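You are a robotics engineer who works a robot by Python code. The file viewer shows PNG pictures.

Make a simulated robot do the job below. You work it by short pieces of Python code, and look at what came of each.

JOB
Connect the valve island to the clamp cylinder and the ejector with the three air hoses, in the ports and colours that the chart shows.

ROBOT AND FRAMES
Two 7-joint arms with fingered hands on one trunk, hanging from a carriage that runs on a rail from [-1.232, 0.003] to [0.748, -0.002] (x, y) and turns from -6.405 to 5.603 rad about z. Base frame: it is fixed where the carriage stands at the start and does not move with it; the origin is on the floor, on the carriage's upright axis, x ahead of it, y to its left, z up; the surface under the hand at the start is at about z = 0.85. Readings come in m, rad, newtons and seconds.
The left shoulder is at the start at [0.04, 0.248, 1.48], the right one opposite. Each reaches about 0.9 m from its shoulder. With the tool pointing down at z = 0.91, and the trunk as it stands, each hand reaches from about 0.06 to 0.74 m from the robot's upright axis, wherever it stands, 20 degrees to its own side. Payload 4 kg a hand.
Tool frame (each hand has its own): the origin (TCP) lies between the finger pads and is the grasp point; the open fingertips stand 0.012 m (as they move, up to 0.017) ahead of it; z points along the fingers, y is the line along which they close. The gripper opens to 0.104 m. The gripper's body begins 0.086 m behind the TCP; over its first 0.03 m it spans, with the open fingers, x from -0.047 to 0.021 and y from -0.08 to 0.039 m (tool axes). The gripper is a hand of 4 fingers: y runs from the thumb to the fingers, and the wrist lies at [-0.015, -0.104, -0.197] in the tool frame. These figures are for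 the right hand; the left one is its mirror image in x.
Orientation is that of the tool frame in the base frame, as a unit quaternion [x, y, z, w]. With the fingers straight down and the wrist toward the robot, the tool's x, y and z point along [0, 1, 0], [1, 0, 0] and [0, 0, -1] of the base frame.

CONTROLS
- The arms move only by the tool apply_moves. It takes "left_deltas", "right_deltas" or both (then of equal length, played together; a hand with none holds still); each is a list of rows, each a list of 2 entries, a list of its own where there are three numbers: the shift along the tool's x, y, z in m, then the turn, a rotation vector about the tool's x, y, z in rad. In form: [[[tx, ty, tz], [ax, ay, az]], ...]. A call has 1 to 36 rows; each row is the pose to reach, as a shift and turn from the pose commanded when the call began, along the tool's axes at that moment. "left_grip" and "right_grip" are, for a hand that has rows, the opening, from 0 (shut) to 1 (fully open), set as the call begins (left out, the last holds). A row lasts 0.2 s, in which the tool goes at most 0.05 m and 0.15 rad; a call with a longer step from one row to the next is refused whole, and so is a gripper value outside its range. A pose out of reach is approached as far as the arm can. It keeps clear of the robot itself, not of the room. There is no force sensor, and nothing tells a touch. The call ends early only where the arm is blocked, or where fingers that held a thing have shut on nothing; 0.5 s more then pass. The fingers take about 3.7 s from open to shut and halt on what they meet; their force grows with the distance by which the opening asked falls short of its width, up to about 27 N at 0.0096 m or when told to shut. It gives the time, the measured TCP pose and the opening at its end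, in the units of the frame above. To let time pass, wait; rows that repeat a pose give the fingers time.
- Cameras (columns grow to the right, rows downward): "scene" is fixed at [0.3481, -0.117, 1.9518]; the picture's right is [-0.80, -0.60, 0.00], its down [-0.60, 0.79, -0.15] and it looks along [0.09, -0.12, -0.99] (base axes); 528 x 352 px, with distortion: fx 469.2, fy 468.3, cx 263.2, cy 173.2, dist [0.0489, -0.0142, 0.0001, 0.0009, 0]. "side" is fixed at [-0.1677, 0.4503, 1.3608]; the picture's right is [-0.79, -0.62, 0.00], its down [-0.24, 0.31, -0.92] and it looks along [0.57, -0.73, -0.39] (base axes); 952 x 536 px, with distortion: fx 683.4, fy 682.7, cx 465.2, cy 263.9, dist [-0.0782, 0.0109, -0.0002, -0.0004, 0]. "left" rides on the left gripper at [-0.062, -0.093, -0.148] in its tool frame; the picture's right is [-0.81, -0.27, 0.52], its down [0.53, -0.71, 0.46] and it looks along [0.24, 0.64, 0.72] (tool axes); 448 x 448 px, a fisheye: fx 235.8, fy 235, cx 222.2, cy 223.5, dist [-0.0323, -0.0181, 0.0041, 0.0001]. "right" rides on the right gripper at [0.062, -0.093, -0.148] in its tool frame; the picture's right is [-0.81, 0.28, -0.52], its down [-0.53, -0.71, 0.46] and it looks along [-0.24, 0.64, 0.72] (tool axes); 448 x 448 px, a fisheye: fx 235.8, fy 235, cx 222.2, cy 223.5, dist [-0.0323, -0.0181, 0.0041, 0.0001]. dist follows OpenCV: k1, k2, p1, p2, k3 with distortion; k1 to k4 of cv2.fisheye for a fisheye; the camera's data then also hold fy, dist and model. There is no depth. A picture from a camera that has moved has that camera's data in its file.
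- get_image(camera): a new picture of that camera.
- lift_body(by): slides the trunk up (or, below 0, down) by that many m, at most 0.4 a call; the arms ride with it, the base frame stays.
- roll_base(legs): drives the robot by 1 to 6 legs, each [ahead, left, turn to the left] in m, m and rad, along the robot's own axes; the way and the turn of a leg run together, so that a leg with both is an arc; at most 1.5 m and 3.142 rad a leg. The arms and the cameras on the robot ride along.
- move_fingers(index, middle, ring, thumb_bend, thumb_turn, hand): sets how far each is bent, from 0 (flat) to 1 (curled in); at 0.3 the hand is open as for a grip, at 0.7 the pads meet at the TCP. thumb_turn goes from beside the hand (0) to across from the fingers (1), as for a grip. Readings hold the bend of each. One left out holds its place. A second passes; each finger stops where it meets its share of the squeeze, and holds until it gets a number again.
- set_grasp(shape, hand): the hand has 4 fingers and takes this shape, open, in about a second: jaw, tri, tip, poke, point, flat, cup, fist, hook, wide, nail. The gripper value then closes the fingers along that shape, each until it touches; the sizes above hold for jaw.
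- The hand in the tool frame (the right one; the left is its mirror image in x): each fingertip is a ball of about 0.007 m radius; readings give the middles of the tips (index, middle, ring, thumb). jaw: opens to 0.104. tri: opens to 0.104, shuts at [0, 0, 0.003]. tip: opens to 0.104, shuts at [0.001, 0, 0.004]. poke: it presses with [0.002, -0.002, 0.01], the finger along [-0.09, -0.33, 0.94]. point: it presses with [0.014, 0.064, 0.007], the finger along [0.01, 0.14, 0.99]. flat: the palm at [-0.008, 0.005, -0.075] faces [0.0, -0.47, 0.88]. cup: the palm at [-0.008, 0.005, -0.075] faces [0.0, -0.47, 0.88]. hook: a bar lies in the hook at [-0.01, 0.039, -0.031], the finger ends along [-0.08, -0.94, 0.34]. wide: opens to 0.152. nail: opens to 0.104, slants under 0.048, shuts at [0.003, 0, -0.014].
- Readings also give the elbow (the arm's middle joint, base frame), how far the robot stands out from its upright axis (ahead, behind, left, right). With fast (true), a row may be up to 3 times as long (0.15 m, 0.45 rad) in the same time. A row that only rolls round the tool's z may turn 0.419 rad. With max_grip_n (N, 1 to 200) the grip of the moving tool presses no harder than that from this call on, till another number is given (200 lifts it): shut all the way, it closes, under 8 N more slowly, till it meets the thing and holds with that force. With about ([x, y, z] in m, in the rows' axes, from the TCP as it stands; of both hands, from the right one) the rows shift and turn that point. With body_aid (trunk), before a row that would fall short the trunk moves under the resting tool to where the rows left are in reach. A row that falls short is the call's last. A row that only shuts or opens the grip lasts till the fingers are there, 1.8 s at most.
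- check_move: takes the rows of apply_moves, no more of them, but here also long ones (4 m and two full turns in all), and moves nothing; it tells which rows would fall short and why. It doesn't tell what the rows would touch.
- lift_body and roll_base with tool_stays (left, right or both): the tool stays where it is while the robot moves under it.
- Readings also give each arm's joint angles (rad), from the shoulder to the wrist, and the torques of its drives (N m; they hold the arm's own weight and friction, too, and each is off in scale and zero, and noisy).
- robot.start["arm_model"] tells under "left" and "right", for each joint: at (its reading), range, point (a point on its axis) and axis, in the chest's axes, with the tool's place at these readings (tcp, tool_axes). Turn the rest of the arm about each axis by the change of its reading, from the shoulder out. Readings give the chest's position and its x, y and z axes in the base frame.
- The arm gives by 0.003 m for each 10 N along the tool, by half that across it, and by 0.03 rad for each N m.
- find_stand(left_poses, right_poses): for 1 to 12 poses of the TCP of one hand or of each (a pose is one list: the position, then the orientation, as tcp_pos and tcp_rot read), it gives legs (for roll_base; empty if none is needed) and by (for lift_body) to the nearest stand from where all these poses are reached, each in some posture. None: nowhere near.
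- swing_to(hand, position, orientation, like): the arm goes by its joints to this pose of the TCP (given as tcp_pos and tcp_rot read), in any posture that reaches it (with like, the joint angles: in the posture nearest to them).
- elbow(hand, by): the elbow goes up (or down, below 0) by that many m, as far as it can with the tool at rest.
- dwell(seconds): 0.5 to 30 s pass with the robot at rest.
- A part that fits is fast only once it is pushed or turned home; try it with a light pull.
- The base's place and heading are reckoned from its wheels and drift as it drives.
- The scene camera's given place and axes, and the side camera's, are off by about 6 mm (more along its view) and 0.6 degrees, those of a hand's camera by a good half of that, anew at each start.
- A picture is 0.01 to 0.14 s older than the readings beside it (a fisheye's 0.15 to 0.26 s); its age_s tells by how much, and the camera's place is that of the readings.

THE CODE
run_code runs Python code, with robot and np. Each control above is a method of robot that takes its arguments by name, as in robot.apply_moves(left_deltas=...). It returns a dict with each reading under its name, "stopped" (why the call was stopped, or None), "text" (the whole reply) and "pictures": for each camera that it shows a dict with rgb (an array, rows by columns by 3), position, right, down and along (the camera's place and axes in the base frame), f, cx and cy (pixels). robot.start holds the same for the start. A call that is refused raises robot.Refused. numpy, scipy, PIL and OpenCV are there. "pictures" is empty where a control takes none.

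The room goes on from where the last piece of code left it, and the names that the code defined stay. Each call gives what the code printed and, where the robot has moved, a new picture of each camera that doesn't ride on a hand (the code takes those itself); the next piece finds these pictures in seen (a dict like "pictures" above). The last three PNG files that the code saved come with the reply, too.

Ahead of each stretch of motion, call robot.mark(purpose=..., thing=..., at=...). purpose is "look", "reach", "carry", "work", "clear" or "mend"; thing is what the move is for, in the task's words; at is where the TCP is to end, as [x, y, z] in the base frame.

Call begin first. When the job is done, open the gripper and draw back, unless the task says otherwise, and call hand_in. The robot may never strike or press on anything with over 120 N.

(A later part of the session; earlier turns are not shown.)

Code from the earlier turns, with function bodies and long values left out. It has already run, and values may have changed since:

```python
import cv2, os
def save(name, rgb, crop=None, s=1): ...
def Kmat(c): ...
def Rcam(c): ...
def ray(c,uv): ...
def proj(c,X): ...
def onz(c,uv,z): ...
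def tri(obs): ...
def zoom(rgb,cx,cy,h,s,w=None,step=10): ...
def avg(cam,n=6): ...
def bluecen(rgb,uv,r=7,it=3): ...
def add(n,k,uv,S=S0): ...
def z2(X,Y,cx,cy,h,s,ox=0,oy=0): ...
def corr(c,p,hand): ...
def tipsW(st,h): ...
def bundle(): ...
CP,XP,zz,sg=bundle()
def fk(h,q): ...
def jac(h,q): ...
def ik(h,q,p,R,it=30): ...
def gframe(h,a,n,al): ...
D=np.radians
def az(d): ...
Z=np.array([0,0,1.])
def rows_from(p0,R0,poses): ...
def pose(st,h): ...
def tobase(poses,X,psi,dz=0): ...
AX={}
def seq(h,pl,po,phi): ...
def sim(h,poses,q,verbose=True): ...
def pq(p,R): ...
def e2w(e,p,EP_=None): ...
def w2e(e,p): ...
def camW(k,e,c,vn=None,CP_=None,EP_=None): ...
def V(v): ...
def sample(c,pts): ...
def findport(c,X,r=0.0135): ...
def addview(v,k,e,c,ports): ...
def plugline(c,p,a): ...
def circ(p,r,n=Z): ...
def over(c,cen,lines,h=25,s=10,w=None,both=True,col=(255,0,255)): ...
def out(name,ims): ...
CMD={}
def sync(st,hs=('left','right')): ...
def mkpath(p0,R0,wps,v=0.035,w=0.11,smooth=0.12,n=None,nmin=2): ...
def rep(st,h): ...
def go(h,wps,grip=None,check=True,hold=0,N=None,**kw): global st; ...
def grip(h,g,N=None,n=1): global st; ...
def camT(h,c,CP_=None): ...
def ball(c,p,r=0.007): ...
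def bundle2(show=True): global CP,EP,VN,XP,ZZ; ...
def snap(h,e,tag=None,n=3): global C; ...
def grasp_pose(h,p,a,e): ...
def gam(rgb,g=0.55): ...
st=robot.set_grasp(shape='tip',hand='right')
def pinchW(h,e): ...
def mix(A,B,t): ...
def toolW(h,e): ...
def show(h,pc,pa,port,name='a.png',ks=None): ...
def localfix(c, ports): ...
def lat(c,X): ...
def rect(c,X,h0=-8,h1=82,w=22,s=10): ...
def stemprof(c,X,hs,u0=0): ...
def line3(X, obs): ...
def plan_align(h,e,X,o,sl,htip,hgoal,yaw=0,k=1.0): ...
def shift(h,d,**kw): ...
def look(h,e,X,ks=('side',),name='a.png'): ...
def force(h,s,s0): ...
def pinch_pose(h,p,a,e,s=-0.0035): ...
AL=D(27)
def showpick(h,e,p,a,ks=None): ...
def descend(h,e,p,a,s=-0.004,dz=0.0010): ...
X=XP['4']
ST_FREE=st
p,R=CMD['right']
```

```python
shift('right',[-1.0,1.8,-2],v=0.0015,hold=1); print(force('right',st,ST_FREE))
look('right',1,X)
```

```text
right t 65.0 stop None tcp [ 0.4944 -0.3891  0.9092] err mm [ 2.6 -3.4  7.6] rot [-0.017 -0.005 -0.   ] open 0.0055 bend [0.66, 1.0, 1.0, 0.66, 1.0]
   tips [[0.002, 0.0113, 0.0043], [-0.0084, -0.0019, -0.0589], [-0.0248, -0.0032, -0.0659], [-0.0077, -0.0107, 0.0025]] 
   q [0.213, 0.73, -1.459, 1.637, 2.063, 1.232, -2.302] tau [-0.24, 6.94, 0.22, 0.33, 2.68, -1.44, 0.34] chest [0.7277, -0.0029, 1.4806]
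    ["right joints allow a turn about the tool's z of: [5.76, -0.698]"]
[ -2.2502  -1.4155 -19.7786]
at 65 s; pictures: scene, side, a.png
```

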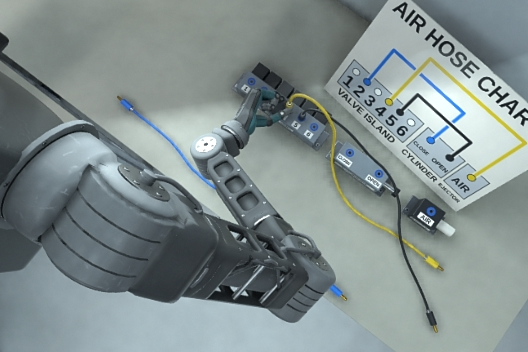

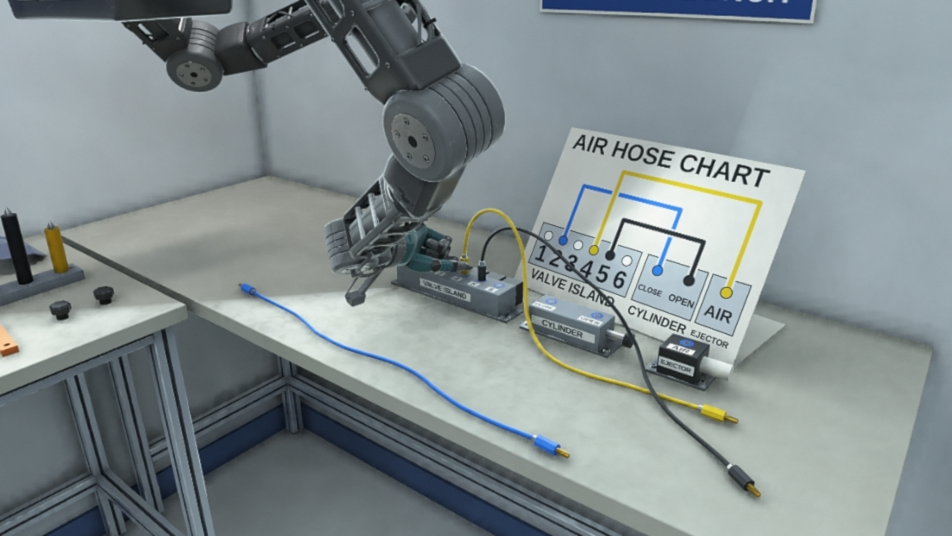

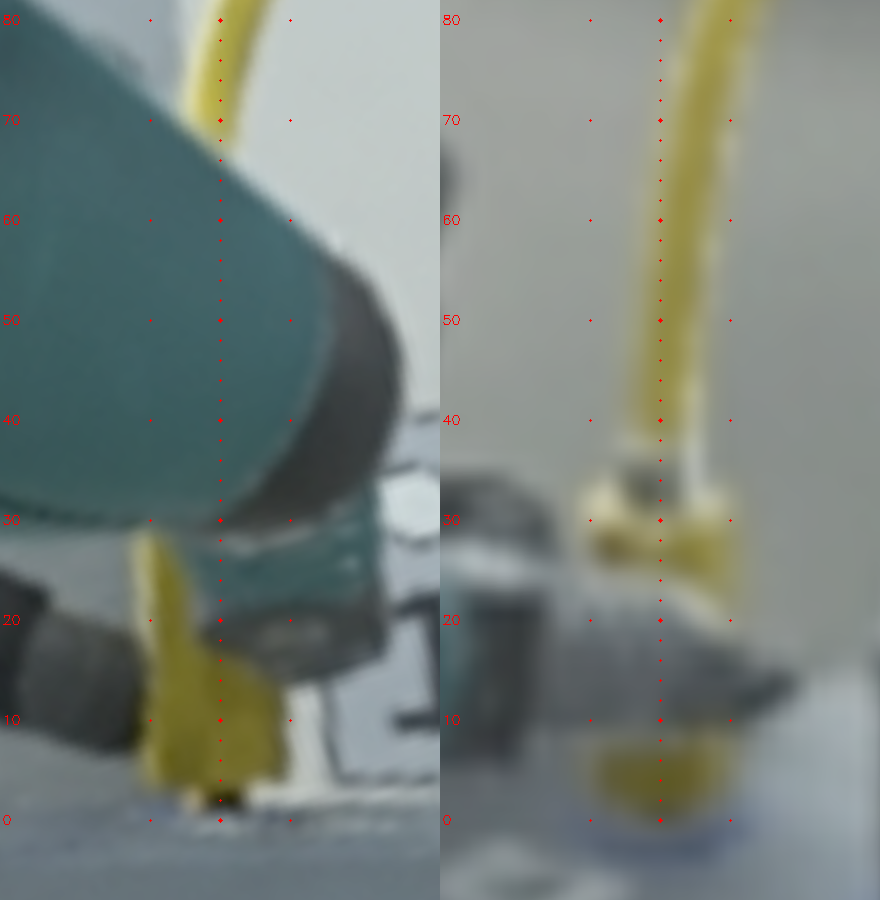

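```python
shift('right',[-0.6,0.6,-3.5],v=0.002,hold=1); print(force('right',st,ST_FREE))
look('right',1,X)
```

```text
right t 66.3 stop None tcp [ 0.495  -0.3886  0.9078] err mm [ 3.8 -3.5  9.7] rot [-0.021 -0.007  0.   ] open 0.0055 bend [0.66, 1.0, 1.0, 0.66, 1.0]
   tips [[0.002, 0.0113, 0.0043], [-0.0084, -0.0019, -0.0589], [-0.0248, -0.0032, -0.0659], [-0.0084, -0.0098, 0.0005]] 
   q [0.211, 0.723, -1.461, 1.621, 2.054, 1.23, -2.29] tau [-2.0, 7.52, -0.32, -0.64, 3.38, -1.52, 0.27] chest [0.7286, -0.0019, 1.4804]
    ["right joints allow a turn about the tool's z of: [5.76, -0.698]"]
[ -3.793   -0.0424 -21.9258]
at 66 s; pictures: scene, side, a.png
```

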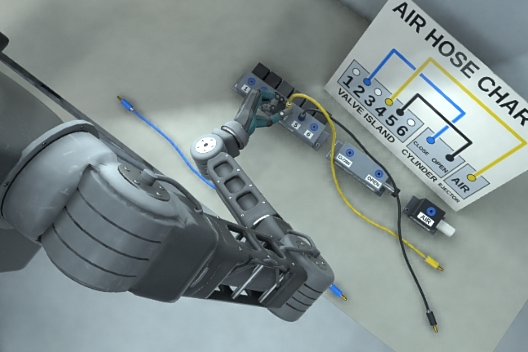

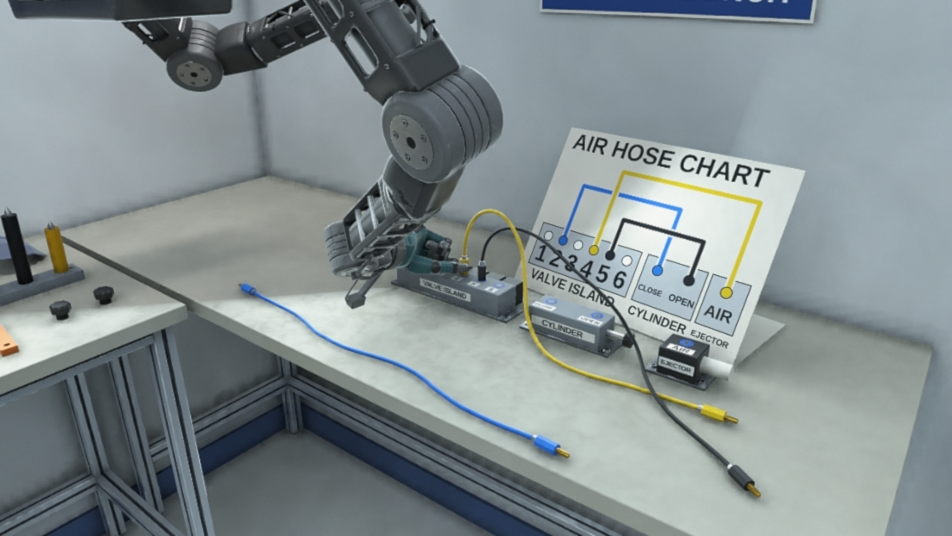

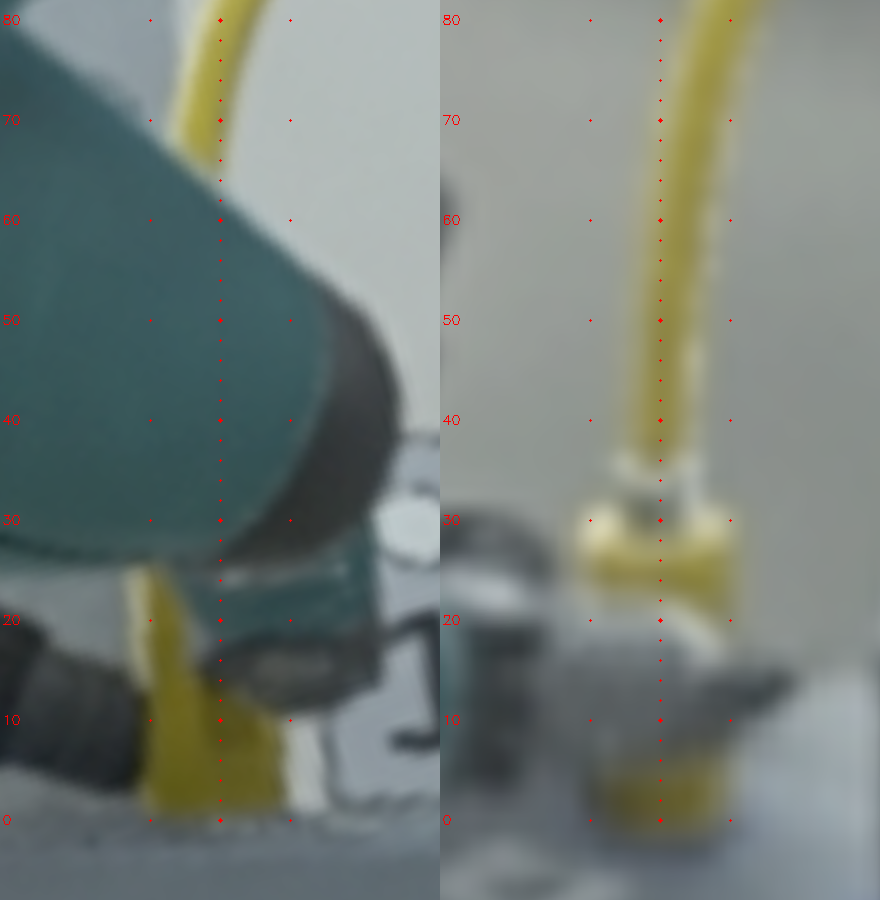

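```python
c11=avg('right',8); s11=avg('side',10)
out('a.png',[zoom(gam(c11['rgb']),212,280,45,9),zoom(gam(s11['rgb'],.8),472,268,27,15)])
sv=dict(C['side']); sv['rgb']=s11['rgb']; rv=dict(C['right']); rv['rgb']=c11['rgb']
out('b.png',[rect(sv,XP['4'],h1=50,s=14,w=15),rect(sv,XP['5'],h1=50,s=14,w=15),rect(rv,XP['4'],h1=50,s=14,w=15),rect(rv,XP['5'],h1=50,s=14,w=15)])
```

```text
at 66 s; pictures: a.png, b.png
```

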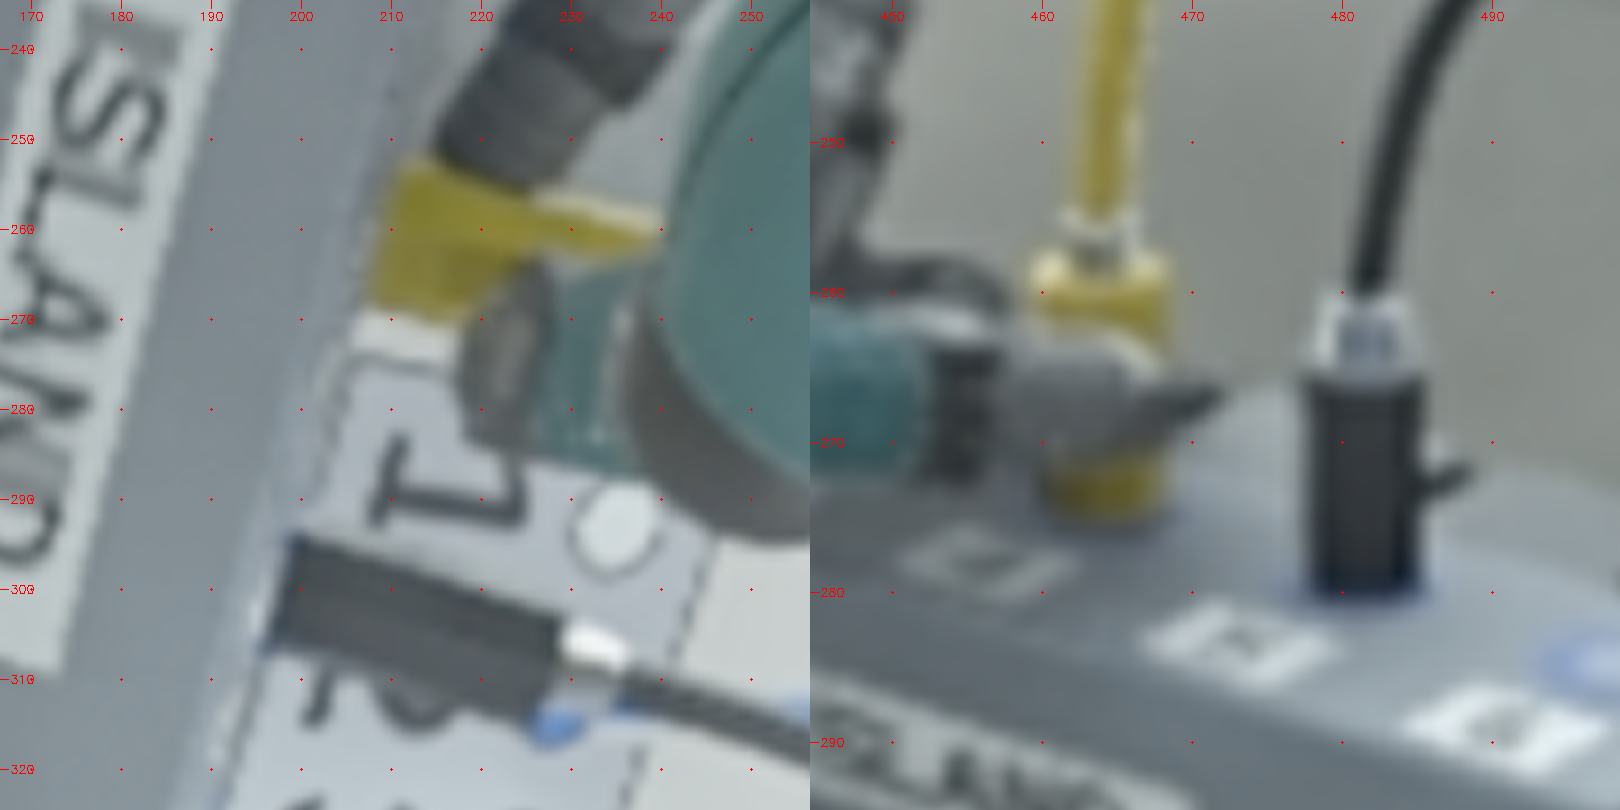

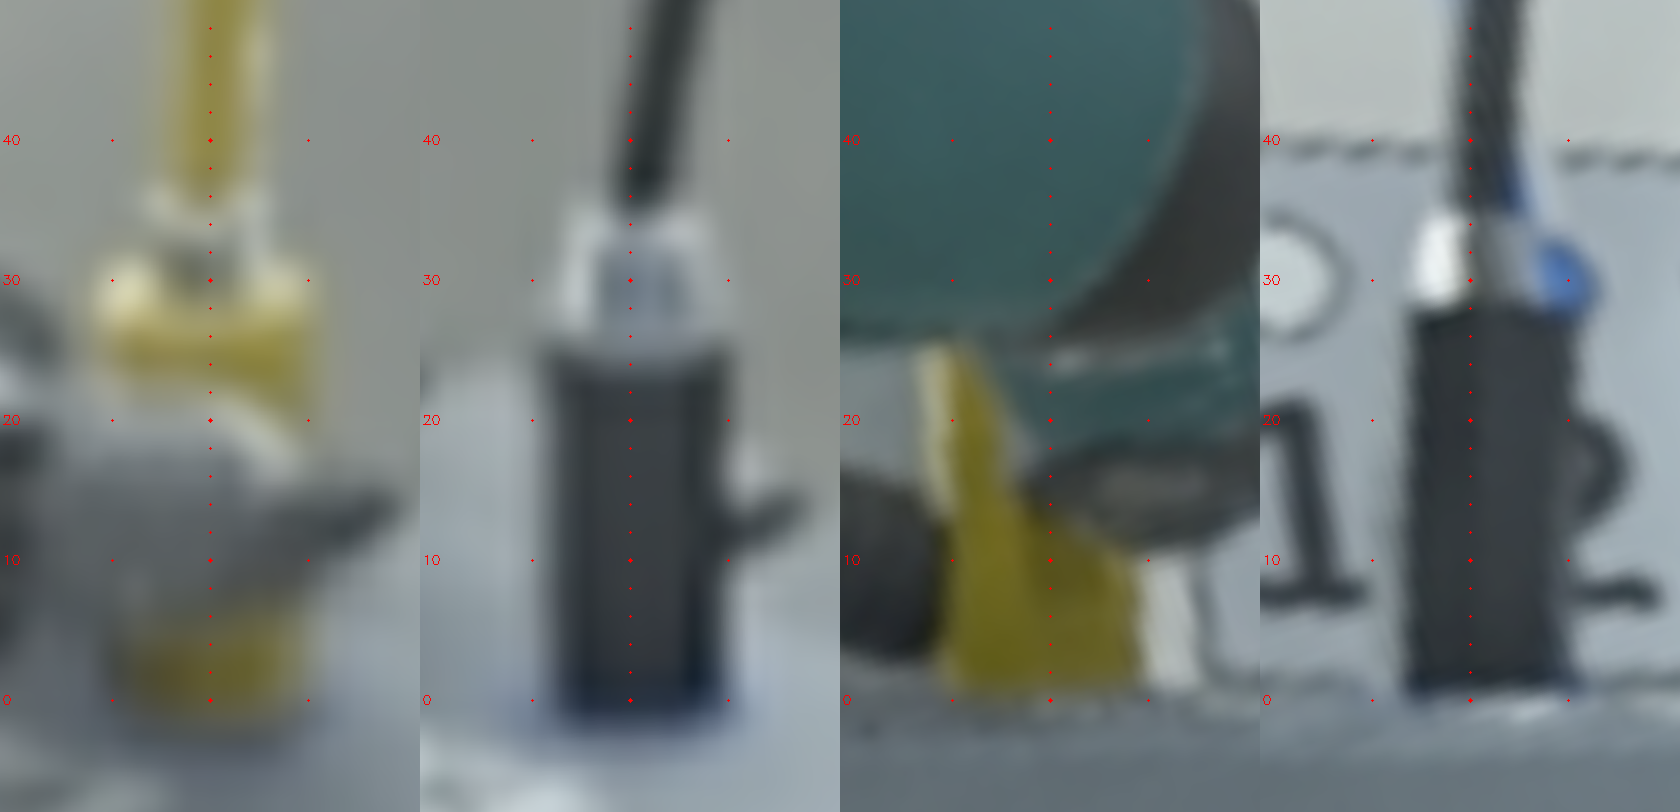

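```python
robot.mark(purpose="work",thing="light pull on yellow hose plug in port 4",at=[float(x) for x in CMD['right'][0]+0.016*Z])
shift('right',[2.0,-2.5,16.5],v=0.005); print(force('right',st,ST_FREE))
look('right',1,X)
```

```text
right t 67.7 stop None tcp [ 0.4939 -0.3881  0.9116] err mm [ 0.7 -0.5 -3. ] rot [ 0.005 -0.004  0.001] open 0.0046 bend [0.66, 1.0, 1.0, 0.67, 1.0]
   tips [[0.002, 0.0113, 0.0043], [-0.0084, -0.0019, -0.0589], [-0.0248, -0.0032, -0.0659], [-0.0032, -0.0112, 0.0016]] 
   q [0.211, 0.745, -1.452, 1.665, 2.087, 1.22, -2.327] tau [7.87, 5.43, 5.11, 7.21, -1.85, 2.03, -0.5] chest [0.7279, -0.0023, 1.4805]
    ["right joints allow a turn about the tool's z of: [5.76, -0.698]"]
[-2.1396  3.7657 10.5585]
at 68 s; pictures: scene, side, a.png
```

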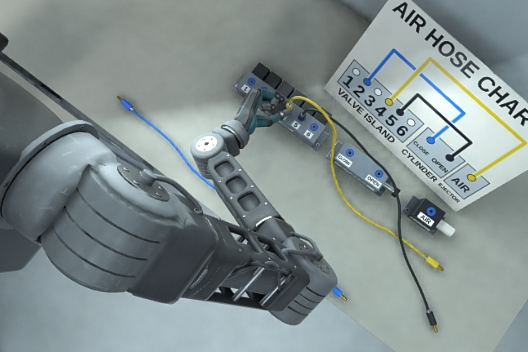

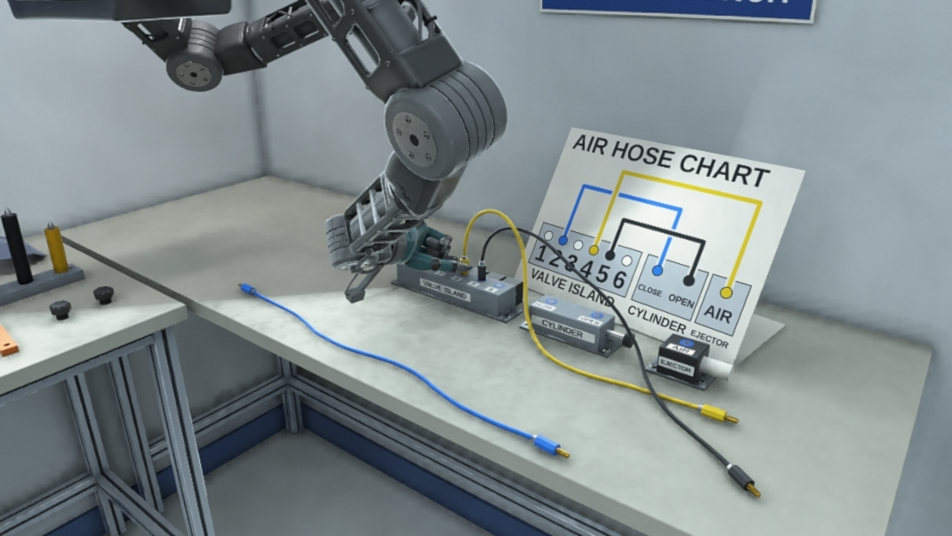

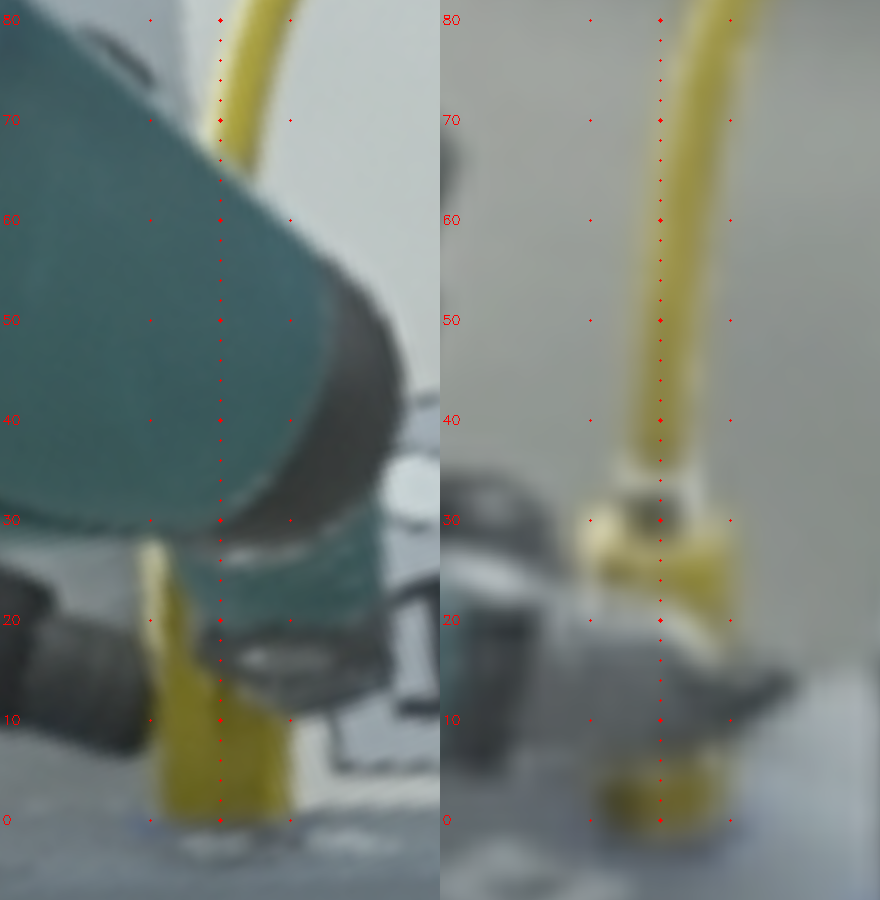

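```python
a=AX['pB1']; pg,Rg=pinch_pose('right',XP['pB1'],a,1); p0,R0=CMD['right']
wp1=[(p0+0.035*az(45)+0.02*Z,R0)]
wp2=[(np.array([0.65,-0.27,0.965]),mix(R0,Rg,0.55)),(pg+0.04*Z-0.010*a,Rg),(pg+0.022*Z-0.005*a,Rg)]
Ri=gframe('right',-Z,-az(50),AL-D(4))
print(robot.check_move(right_deltas=rows_from(p0,R0,wp1+wp2+[(pg,Rg),(pg+0.04*Z,Rg),(np.array([0.77,-0.30,0.97]),mix(Rg,Ri,0.55)),(np.array([0.68,-0.375,0.98]),mix(Rg,Ri,0.9)),(XP['2']+0.07*Z,Ri),(XP['2']+0.0*Z,Ri)]))['text'])
robot.mark(purpose="clear",thing="yellow hose plug in port 4",at=[float(x) for x in wp1[0][0]])
grip('right',0.21)
robot.mark(purpose="reach",thing="blue air hose, valve island end",at=[float(x) for x in pg])
go('right',wp1+wp2)
snap('right',1)
showpick('right',1,XP['pB1'],a)
```

```text
every row is in reach
right fingertips at the last pose, as now bent (base frame): [[0.567, -0.403, 0.894], [0.592, -0.353, 0.927], [0.591, -0.352, 0.945], [0.55, -0.389, 0.899]]
right t 69.0 stop None tcp [ 0.4937 -0.3892  0.915 ] err mm [ 0.5 -1.6  0.4] rot [-0.001 -0.002  0.001] open 0.0237 bend [0.61, 0.94, 0.95, 0.61, 1.0]
   tips [[-0.0005, 0.0179, 0.0041], [-0.008, -0.004, -0.0475], [-0.0263, -0.0076, -0.0559], [0.0001, -0.0195, 0.0026]] 
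   q [0.213, 0.747, -1.45, 1.672, 2.086, 1.227, -2.334] tau [5.52, 4.29, 3.81, 5.53, -0.65, 0.46, -0.04] chest [0.7275, -0.0023, 1.4806]
    ["right joints allow a turn about the tool's z of: [5.76, -0.698]"]
right t 73.6 stop None tcp [ 0.7998 -0.1809  0.8839] err mm [ 0.8 -2.1  0.5] rot [-0.003  0.001  0.001] open 0.0237 bend [0.61, 0.93, 0.95, 0.61, 1.0]
   tips [[-0.0005, 0.0179, 0.0041], [-0.0093, -0.003, -0.047], [-0.0263, -0.0076, -0.0559], [0.0001, -0.0195, 0.0026]] 
   q [-0.18, 0.396, -1.306, 1.737, 2.3, 0.913, -1.19] tau [0.1, -1.47, 0.09, 8.17, -0.41, -0.2, -0.14] chest [0.7274, -0.0023, 1.4803]
    ["right joints allow a turn about the tool's z of: [1.396, -5.76]"]
tips s,lat,z [[ -8.0683 -20.4076  22.8564]
 [ -8.2522  16.9973  24.3425]]
at 74 s; pictures: scene, side, a.png
```

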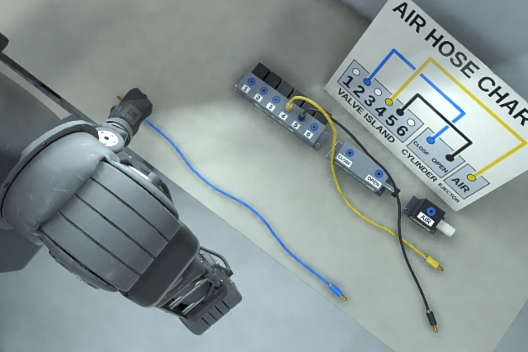

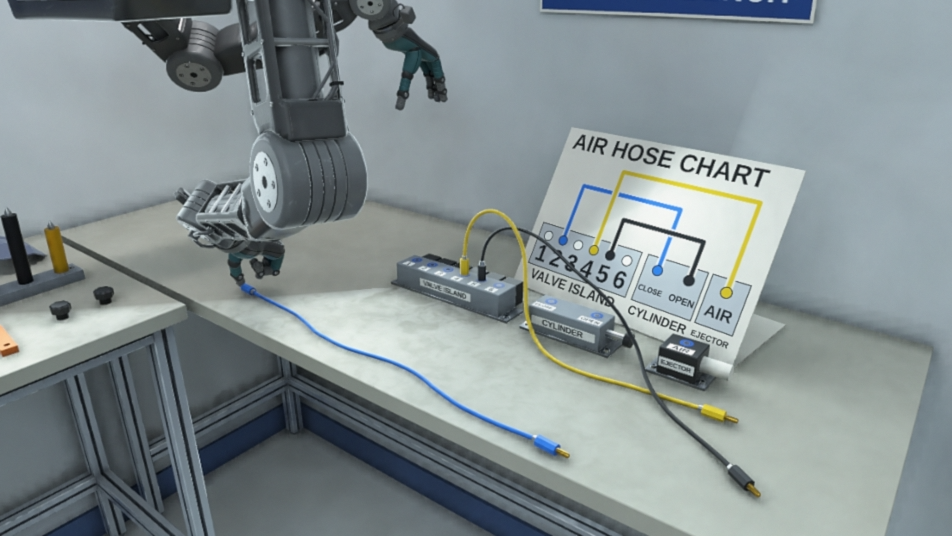

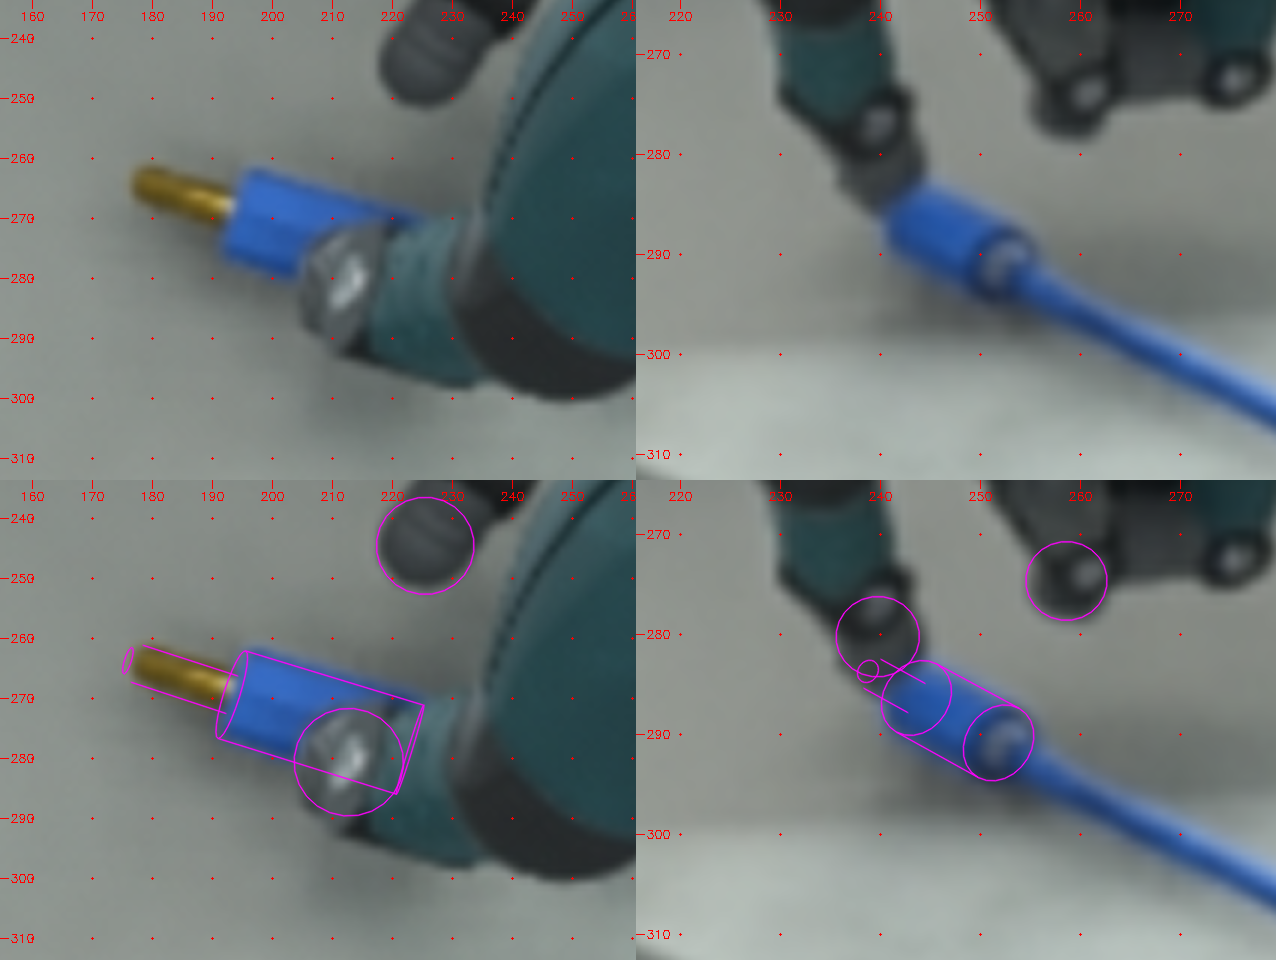

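```python
descend('right',1,XP['pB1'],a,s=-0.0062,dz=0.0008)
showpick('right',1,XP['pB1'],a)
```

```text
d [  2.1065   1.5207 -22.7995]
right t 75.1 stop None tcp [ 0.8022 -0.1794  0.863 ] err mm [ 1.1 -2.1  2.4] rot [-0.004 -0.002  0.003] open 0.0237 bend [0.61, 0.93, 0.95, 0.61, 1.0]
   tips [[-0.0005, 0.0179, 0.0041], [-0.0093, -0.003, -0.047], [-0.0263, -0.0076, -0.0559], [-0.0005, -0.0175, 0.0027]] 
   q [-0.175, 0.365, -1.306, 1.649, 2.267, 0.873, -1.14] tau [-0.46, -1.26, 0.26, 6.29, -0.14, -0.11, -0.22] chest [0.7274, -0.0023, 1.4789]
    ["right joints allow a turn about the tool's z of: [1.396, -5.76]"]
right t 76.0 stop None tcp [ 0.802  -0.1791  0.8602] err mm [ 0.9 -1.8 -0.4] rot [-0.003  0.     0.001] open 0.018 bend [0.68, 0.97, 0.99, 0.64, 1.0]
   tips [[0.0018, 0.0121, 0.004], [-0.0087, -0.0041, -0.0526], [-0.025, -0.0067, -0.0611], [0.0014, -0.012, 0.0017]] 
   q [-0.175, 0.363, -1.306, 1.646, 2.264, 0.873, -1.138] tau [-0.67, -0.99, 0.07, 6.27, -0.34, -0.06, -0.14] chest [0.7277, -0.0024, 1.4788]
    ["right joints allow a turn about the tool's z of: [1.396, -5.76]"]
tips s,lat,z [[ -4.0407 -12.6112   0.2709]
 [ -5.4638  11.4935   2.06  ]]
at 76 s; pictures: scene, side, a.png
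```

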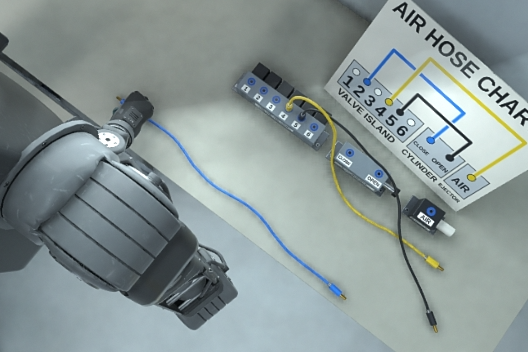

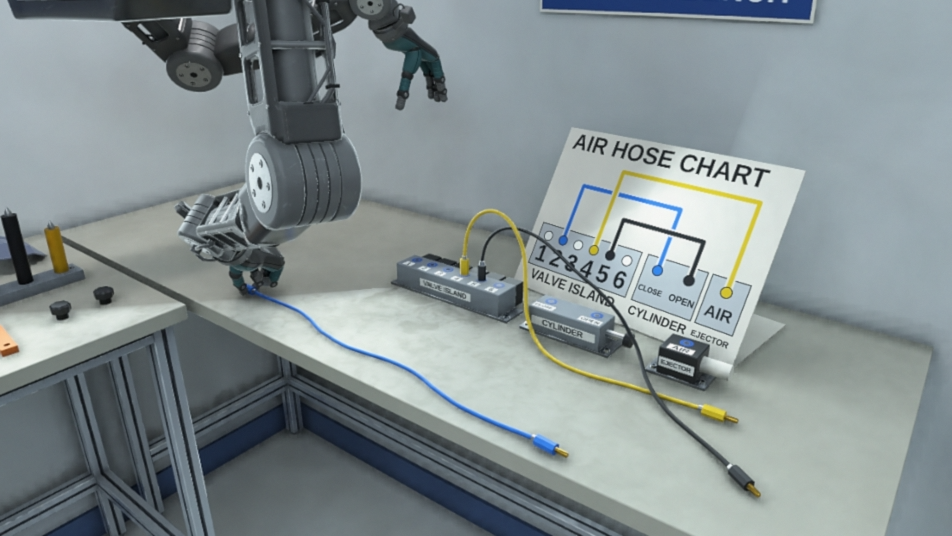

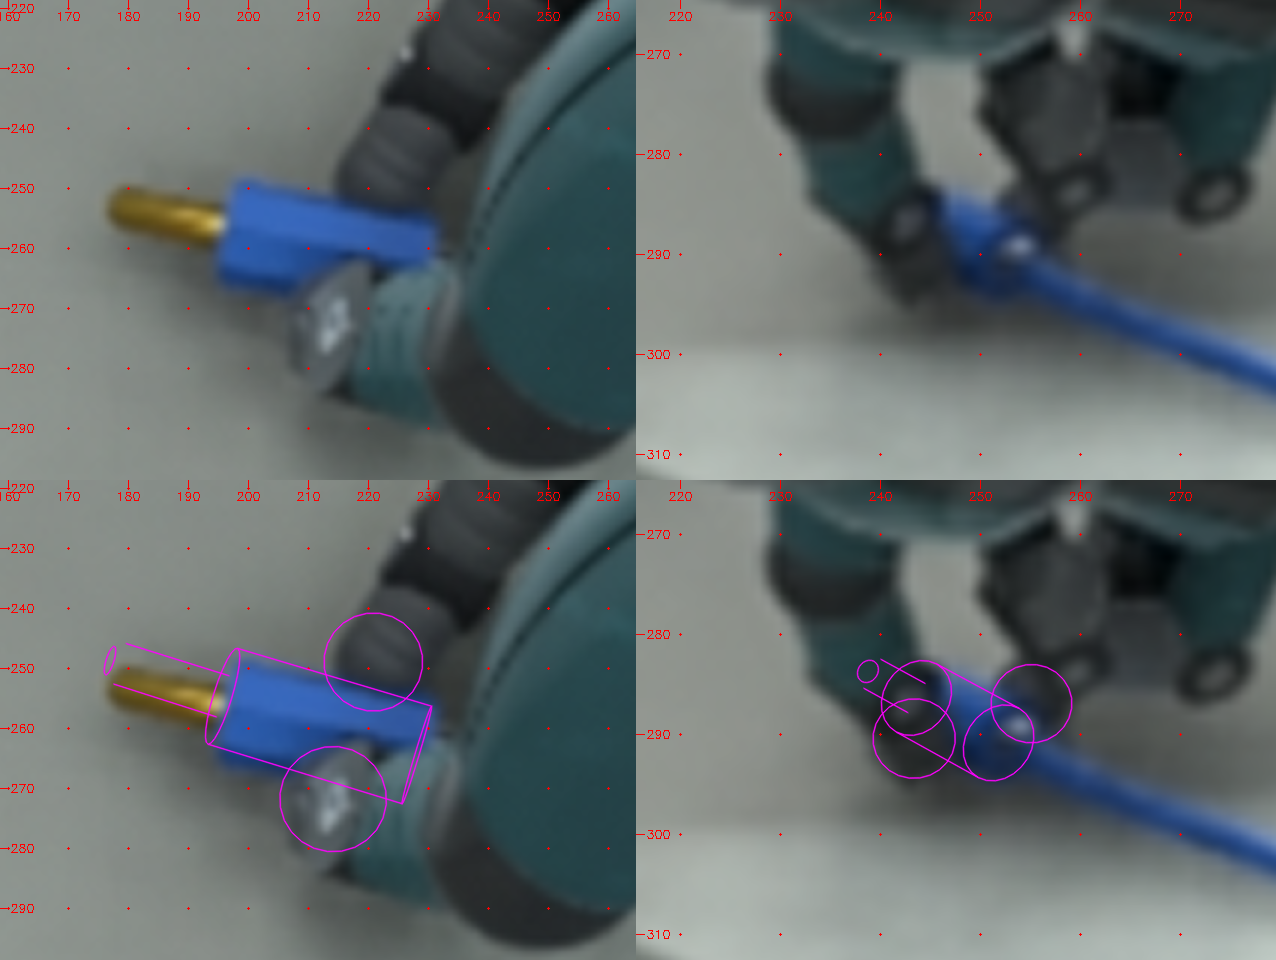

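```python
cprev=C['right']['rgb']; snap('right',1)
out('a.png',[zoom(gam(cprev),210,258,40,8),zoom(gam(C['right']['rgb']),210,258,40,8),zoom(gam(C['side']['rgb']),250,285,20,16)])
print(robot.check_move(right_deltas=[[[0,0,0],[0,0,0]]])['text'])
```

```text
every row is in reach
right fingertips at the last pose, as now bent (base frame): [[0.803, -0.191, 0.859], [0.769, -0.172, 0.904], [0.752, -0.167, 0.904], [0.803, -0.167, 0.861]]
at 76 s; pictures: scene, side, a.png
```

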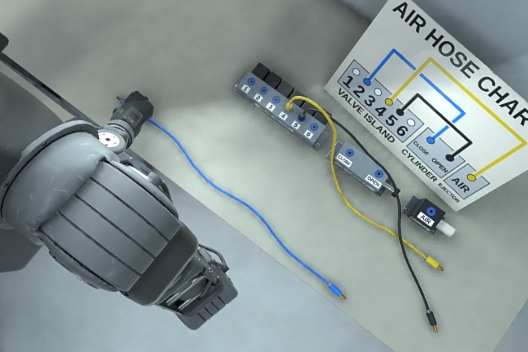

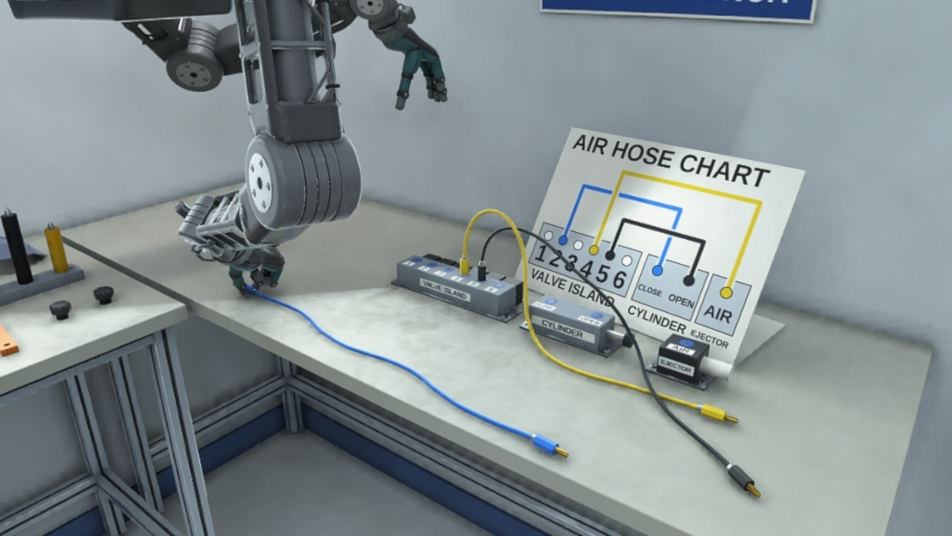

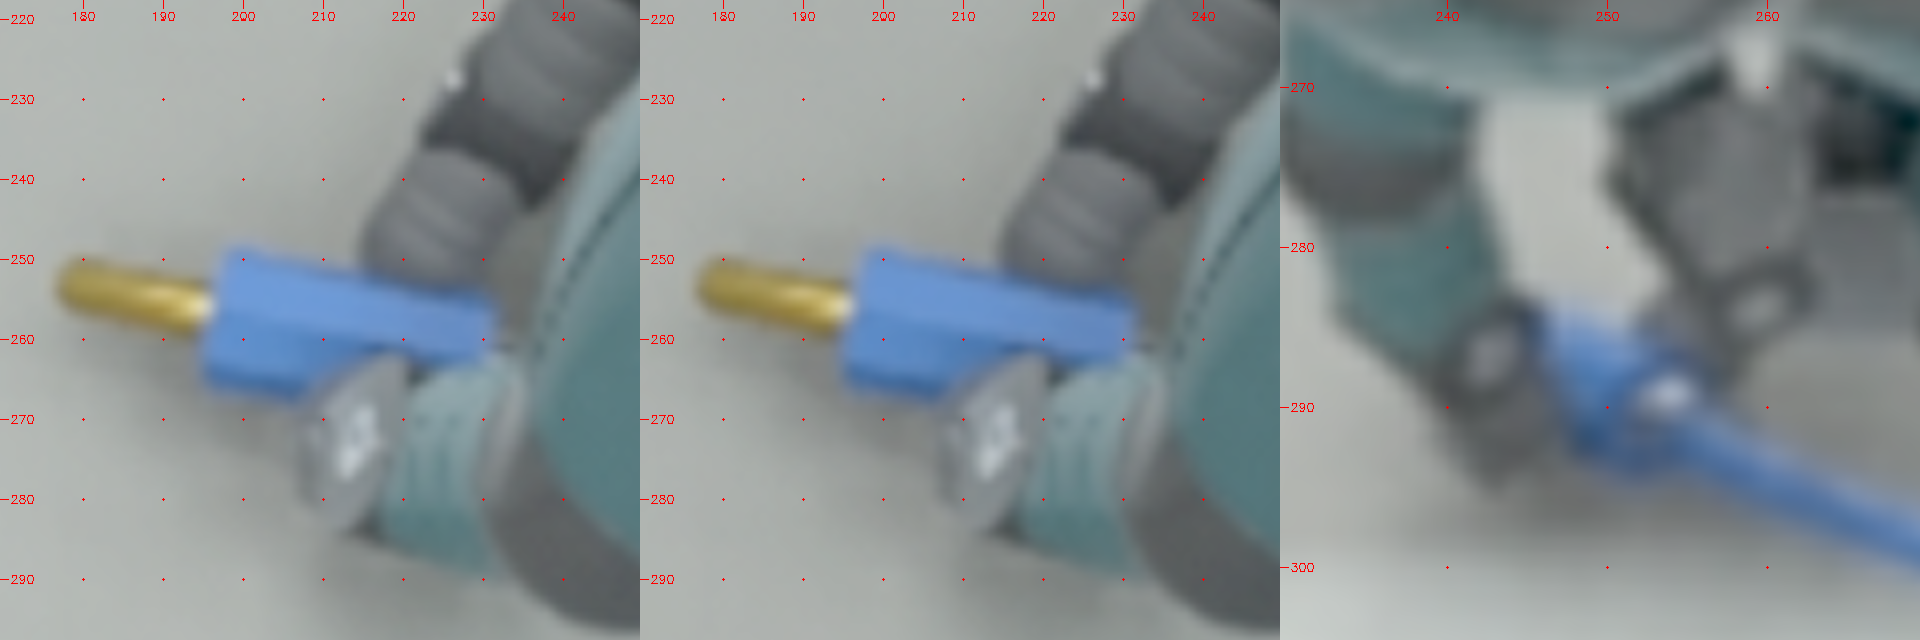

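```python
X=XP['2']
robot.mark(purpose="carry",thing="blue air hose to valve island port 2",at=[0.565,-0.390,0.917])
shift('right',[-2,-3,25],v=0.015,grip=0,N=20)
snap('right',1)
out('a.png',[zoom(gam(cprev),210,258,40,8),zoom(gam(C['right']['rgb']),210,258,40,8),zoom(gam(C['side']['rgb']),250,275,20,16)])
```

```text
right t 77.2 stop None tcp [ 0.7988 -0.1829  0.8865] err mm [-0.3 -2.6  0.9] rot [-0.003  0.     0.001] open 0.0153 bend [0.67, 1.0, 1.0, 0.65, 1.0]
   tips [[0.0017, 0.0115, 0.0032], [-0.0094, -0.0033, -0.0572], [-0.0255, -0.0036, -0.0655], [0.001, -0.0131, 0.0016]] 
   q [-0.18, 0.398, -1.3, 1.744, 2.309, 0.913, -1.203] tau [0.13, -1.56, 0.09, 7.62, -0.42, -0.24, -0.11] chest [0.7276, -0.0023, 1.4788]
    ["right joints allow a turn about the tool's z of: [1.396, -5.76]"]
at 77 s; pictures: scene, side, a.png
```

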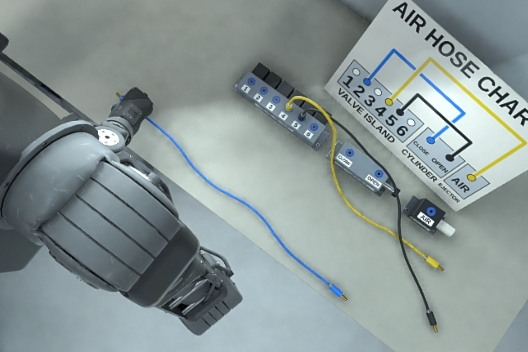

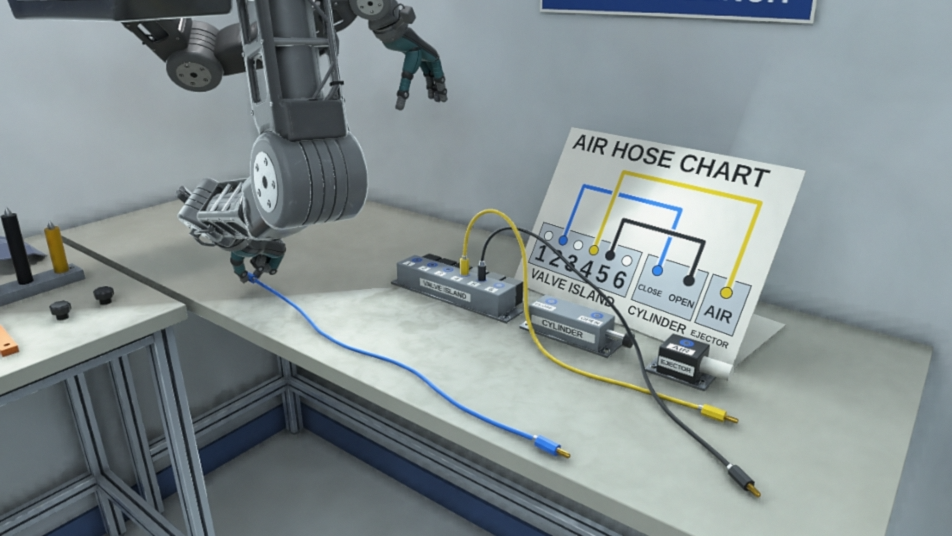

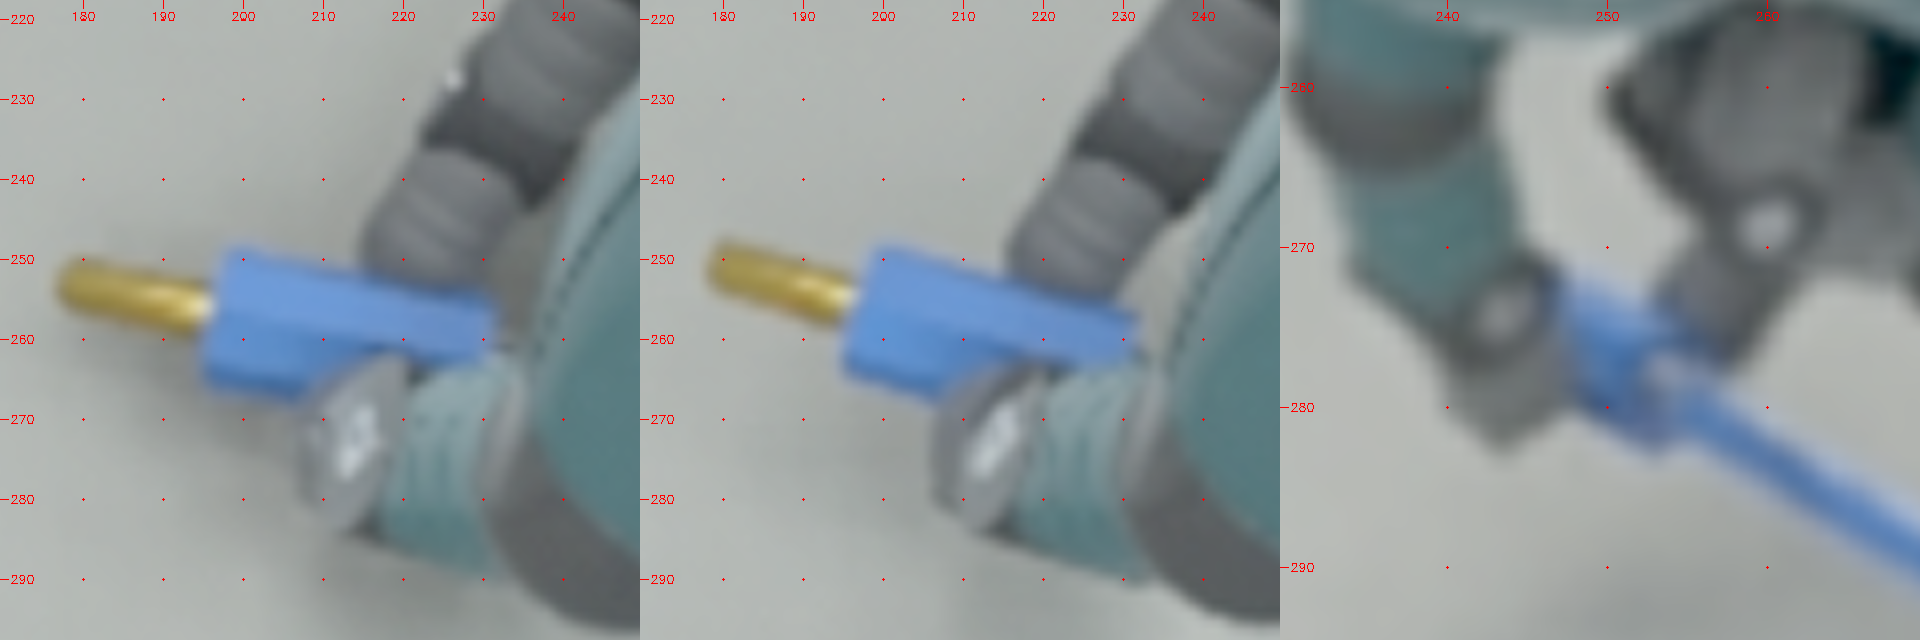

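```python
Ri=gframe('right',-Z,-az(50),D(24)); p0,R0=CMD['right']; tT=np.array([0.0330,-0.001,0.0185]); pt=w2e(1,X)
go('right',[(np.array([0.775,-0.29,0.96]),mix(R0,Ri,0.5)),(np.array([0.69,-0.365,0.985]),mix(R0,Ri,0.85)),(pt+0.042*Z+[0.018,0.006,0]-Ri@tT,Ri),(pt+0.014*Z-Ri@tT+[0,0.002,0],Ri)])
snap('right',1); cr=localfix(C['right'],['1','2','3'])
print(stemprof(cr,X,range(12,32,2)).T); print(stemprof(C['side'],X,range(12,32,2)).T)
out('a.png',[rect(cr,X),rect(C['side'],X),cv2.resize(C['right']['rgb'],(900,900))])
```

```text
right t 80.5 stop stopped in row 12 (right hand): the held thing left the tool; the commanded pose is now the measured one tcp [ 0.7349 -0.3279  0.9737] err mm [170.7  61.9  26.5] rot [ 0.21  -0.521 -0.246] open 0.0002 bend [0.7, 0.95, 0.97, 0.7, 1.0]
   tips [[0.002, 0.0052, 0.0044], [-0.0086, -0.003, -0.0507], [-0.0253, -0.0067, -0.0582], [-0.0007, -0.0034, 0.0021]] 
   q [0.175, 0.325, -1.429, 1.812, 2.339, 1.419, -2.334] tau [4.99, -3.77, 3.08, 7.24, -0.65, -0.11, -0.05] chest [0.7279, -0.0021, 1.4806]
    ["right joints allow a turn about the tool's z of: [1.222, -0.524]", 'stopped in row 12 (right hand): the held thing left the tool; the commanded pose is now the measured one']
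fix [-0.48  0.83 -0.87 -1.   -0.27  0.14] res px [-0.04 -0.06 -0.03 -0.01  0.04  0.24]
[[ 12.      14.      16.      18.      20.      22.      24.      26.      28.      30.    ]
 [-17.4    -16.5779 -16.5655 -16.299  -13.0816 -12.4194 -14.7627 -15.0403 -13.1806 -11.3831]
 [  0.0474   0.5861   0.1159   0.026    0.9044   0.9992   0.6281   0.933    0.111    0.6373]]
[[ 12.      14.      16.      18.      20.      22.      24.      26.      28.      30.    ]
 [ 17.4482  17.4666  17.3253  15.1452  12.854   10.2873  10.1948 -10.3127  -7.9363  -0.2022]
 [  0.0448   0.0149   0.       0.0528   0.1591   0.4505   0.0845   0.7662   0.3459   0.3658]]
at 81 s; pictures: scene, side, a.png
```

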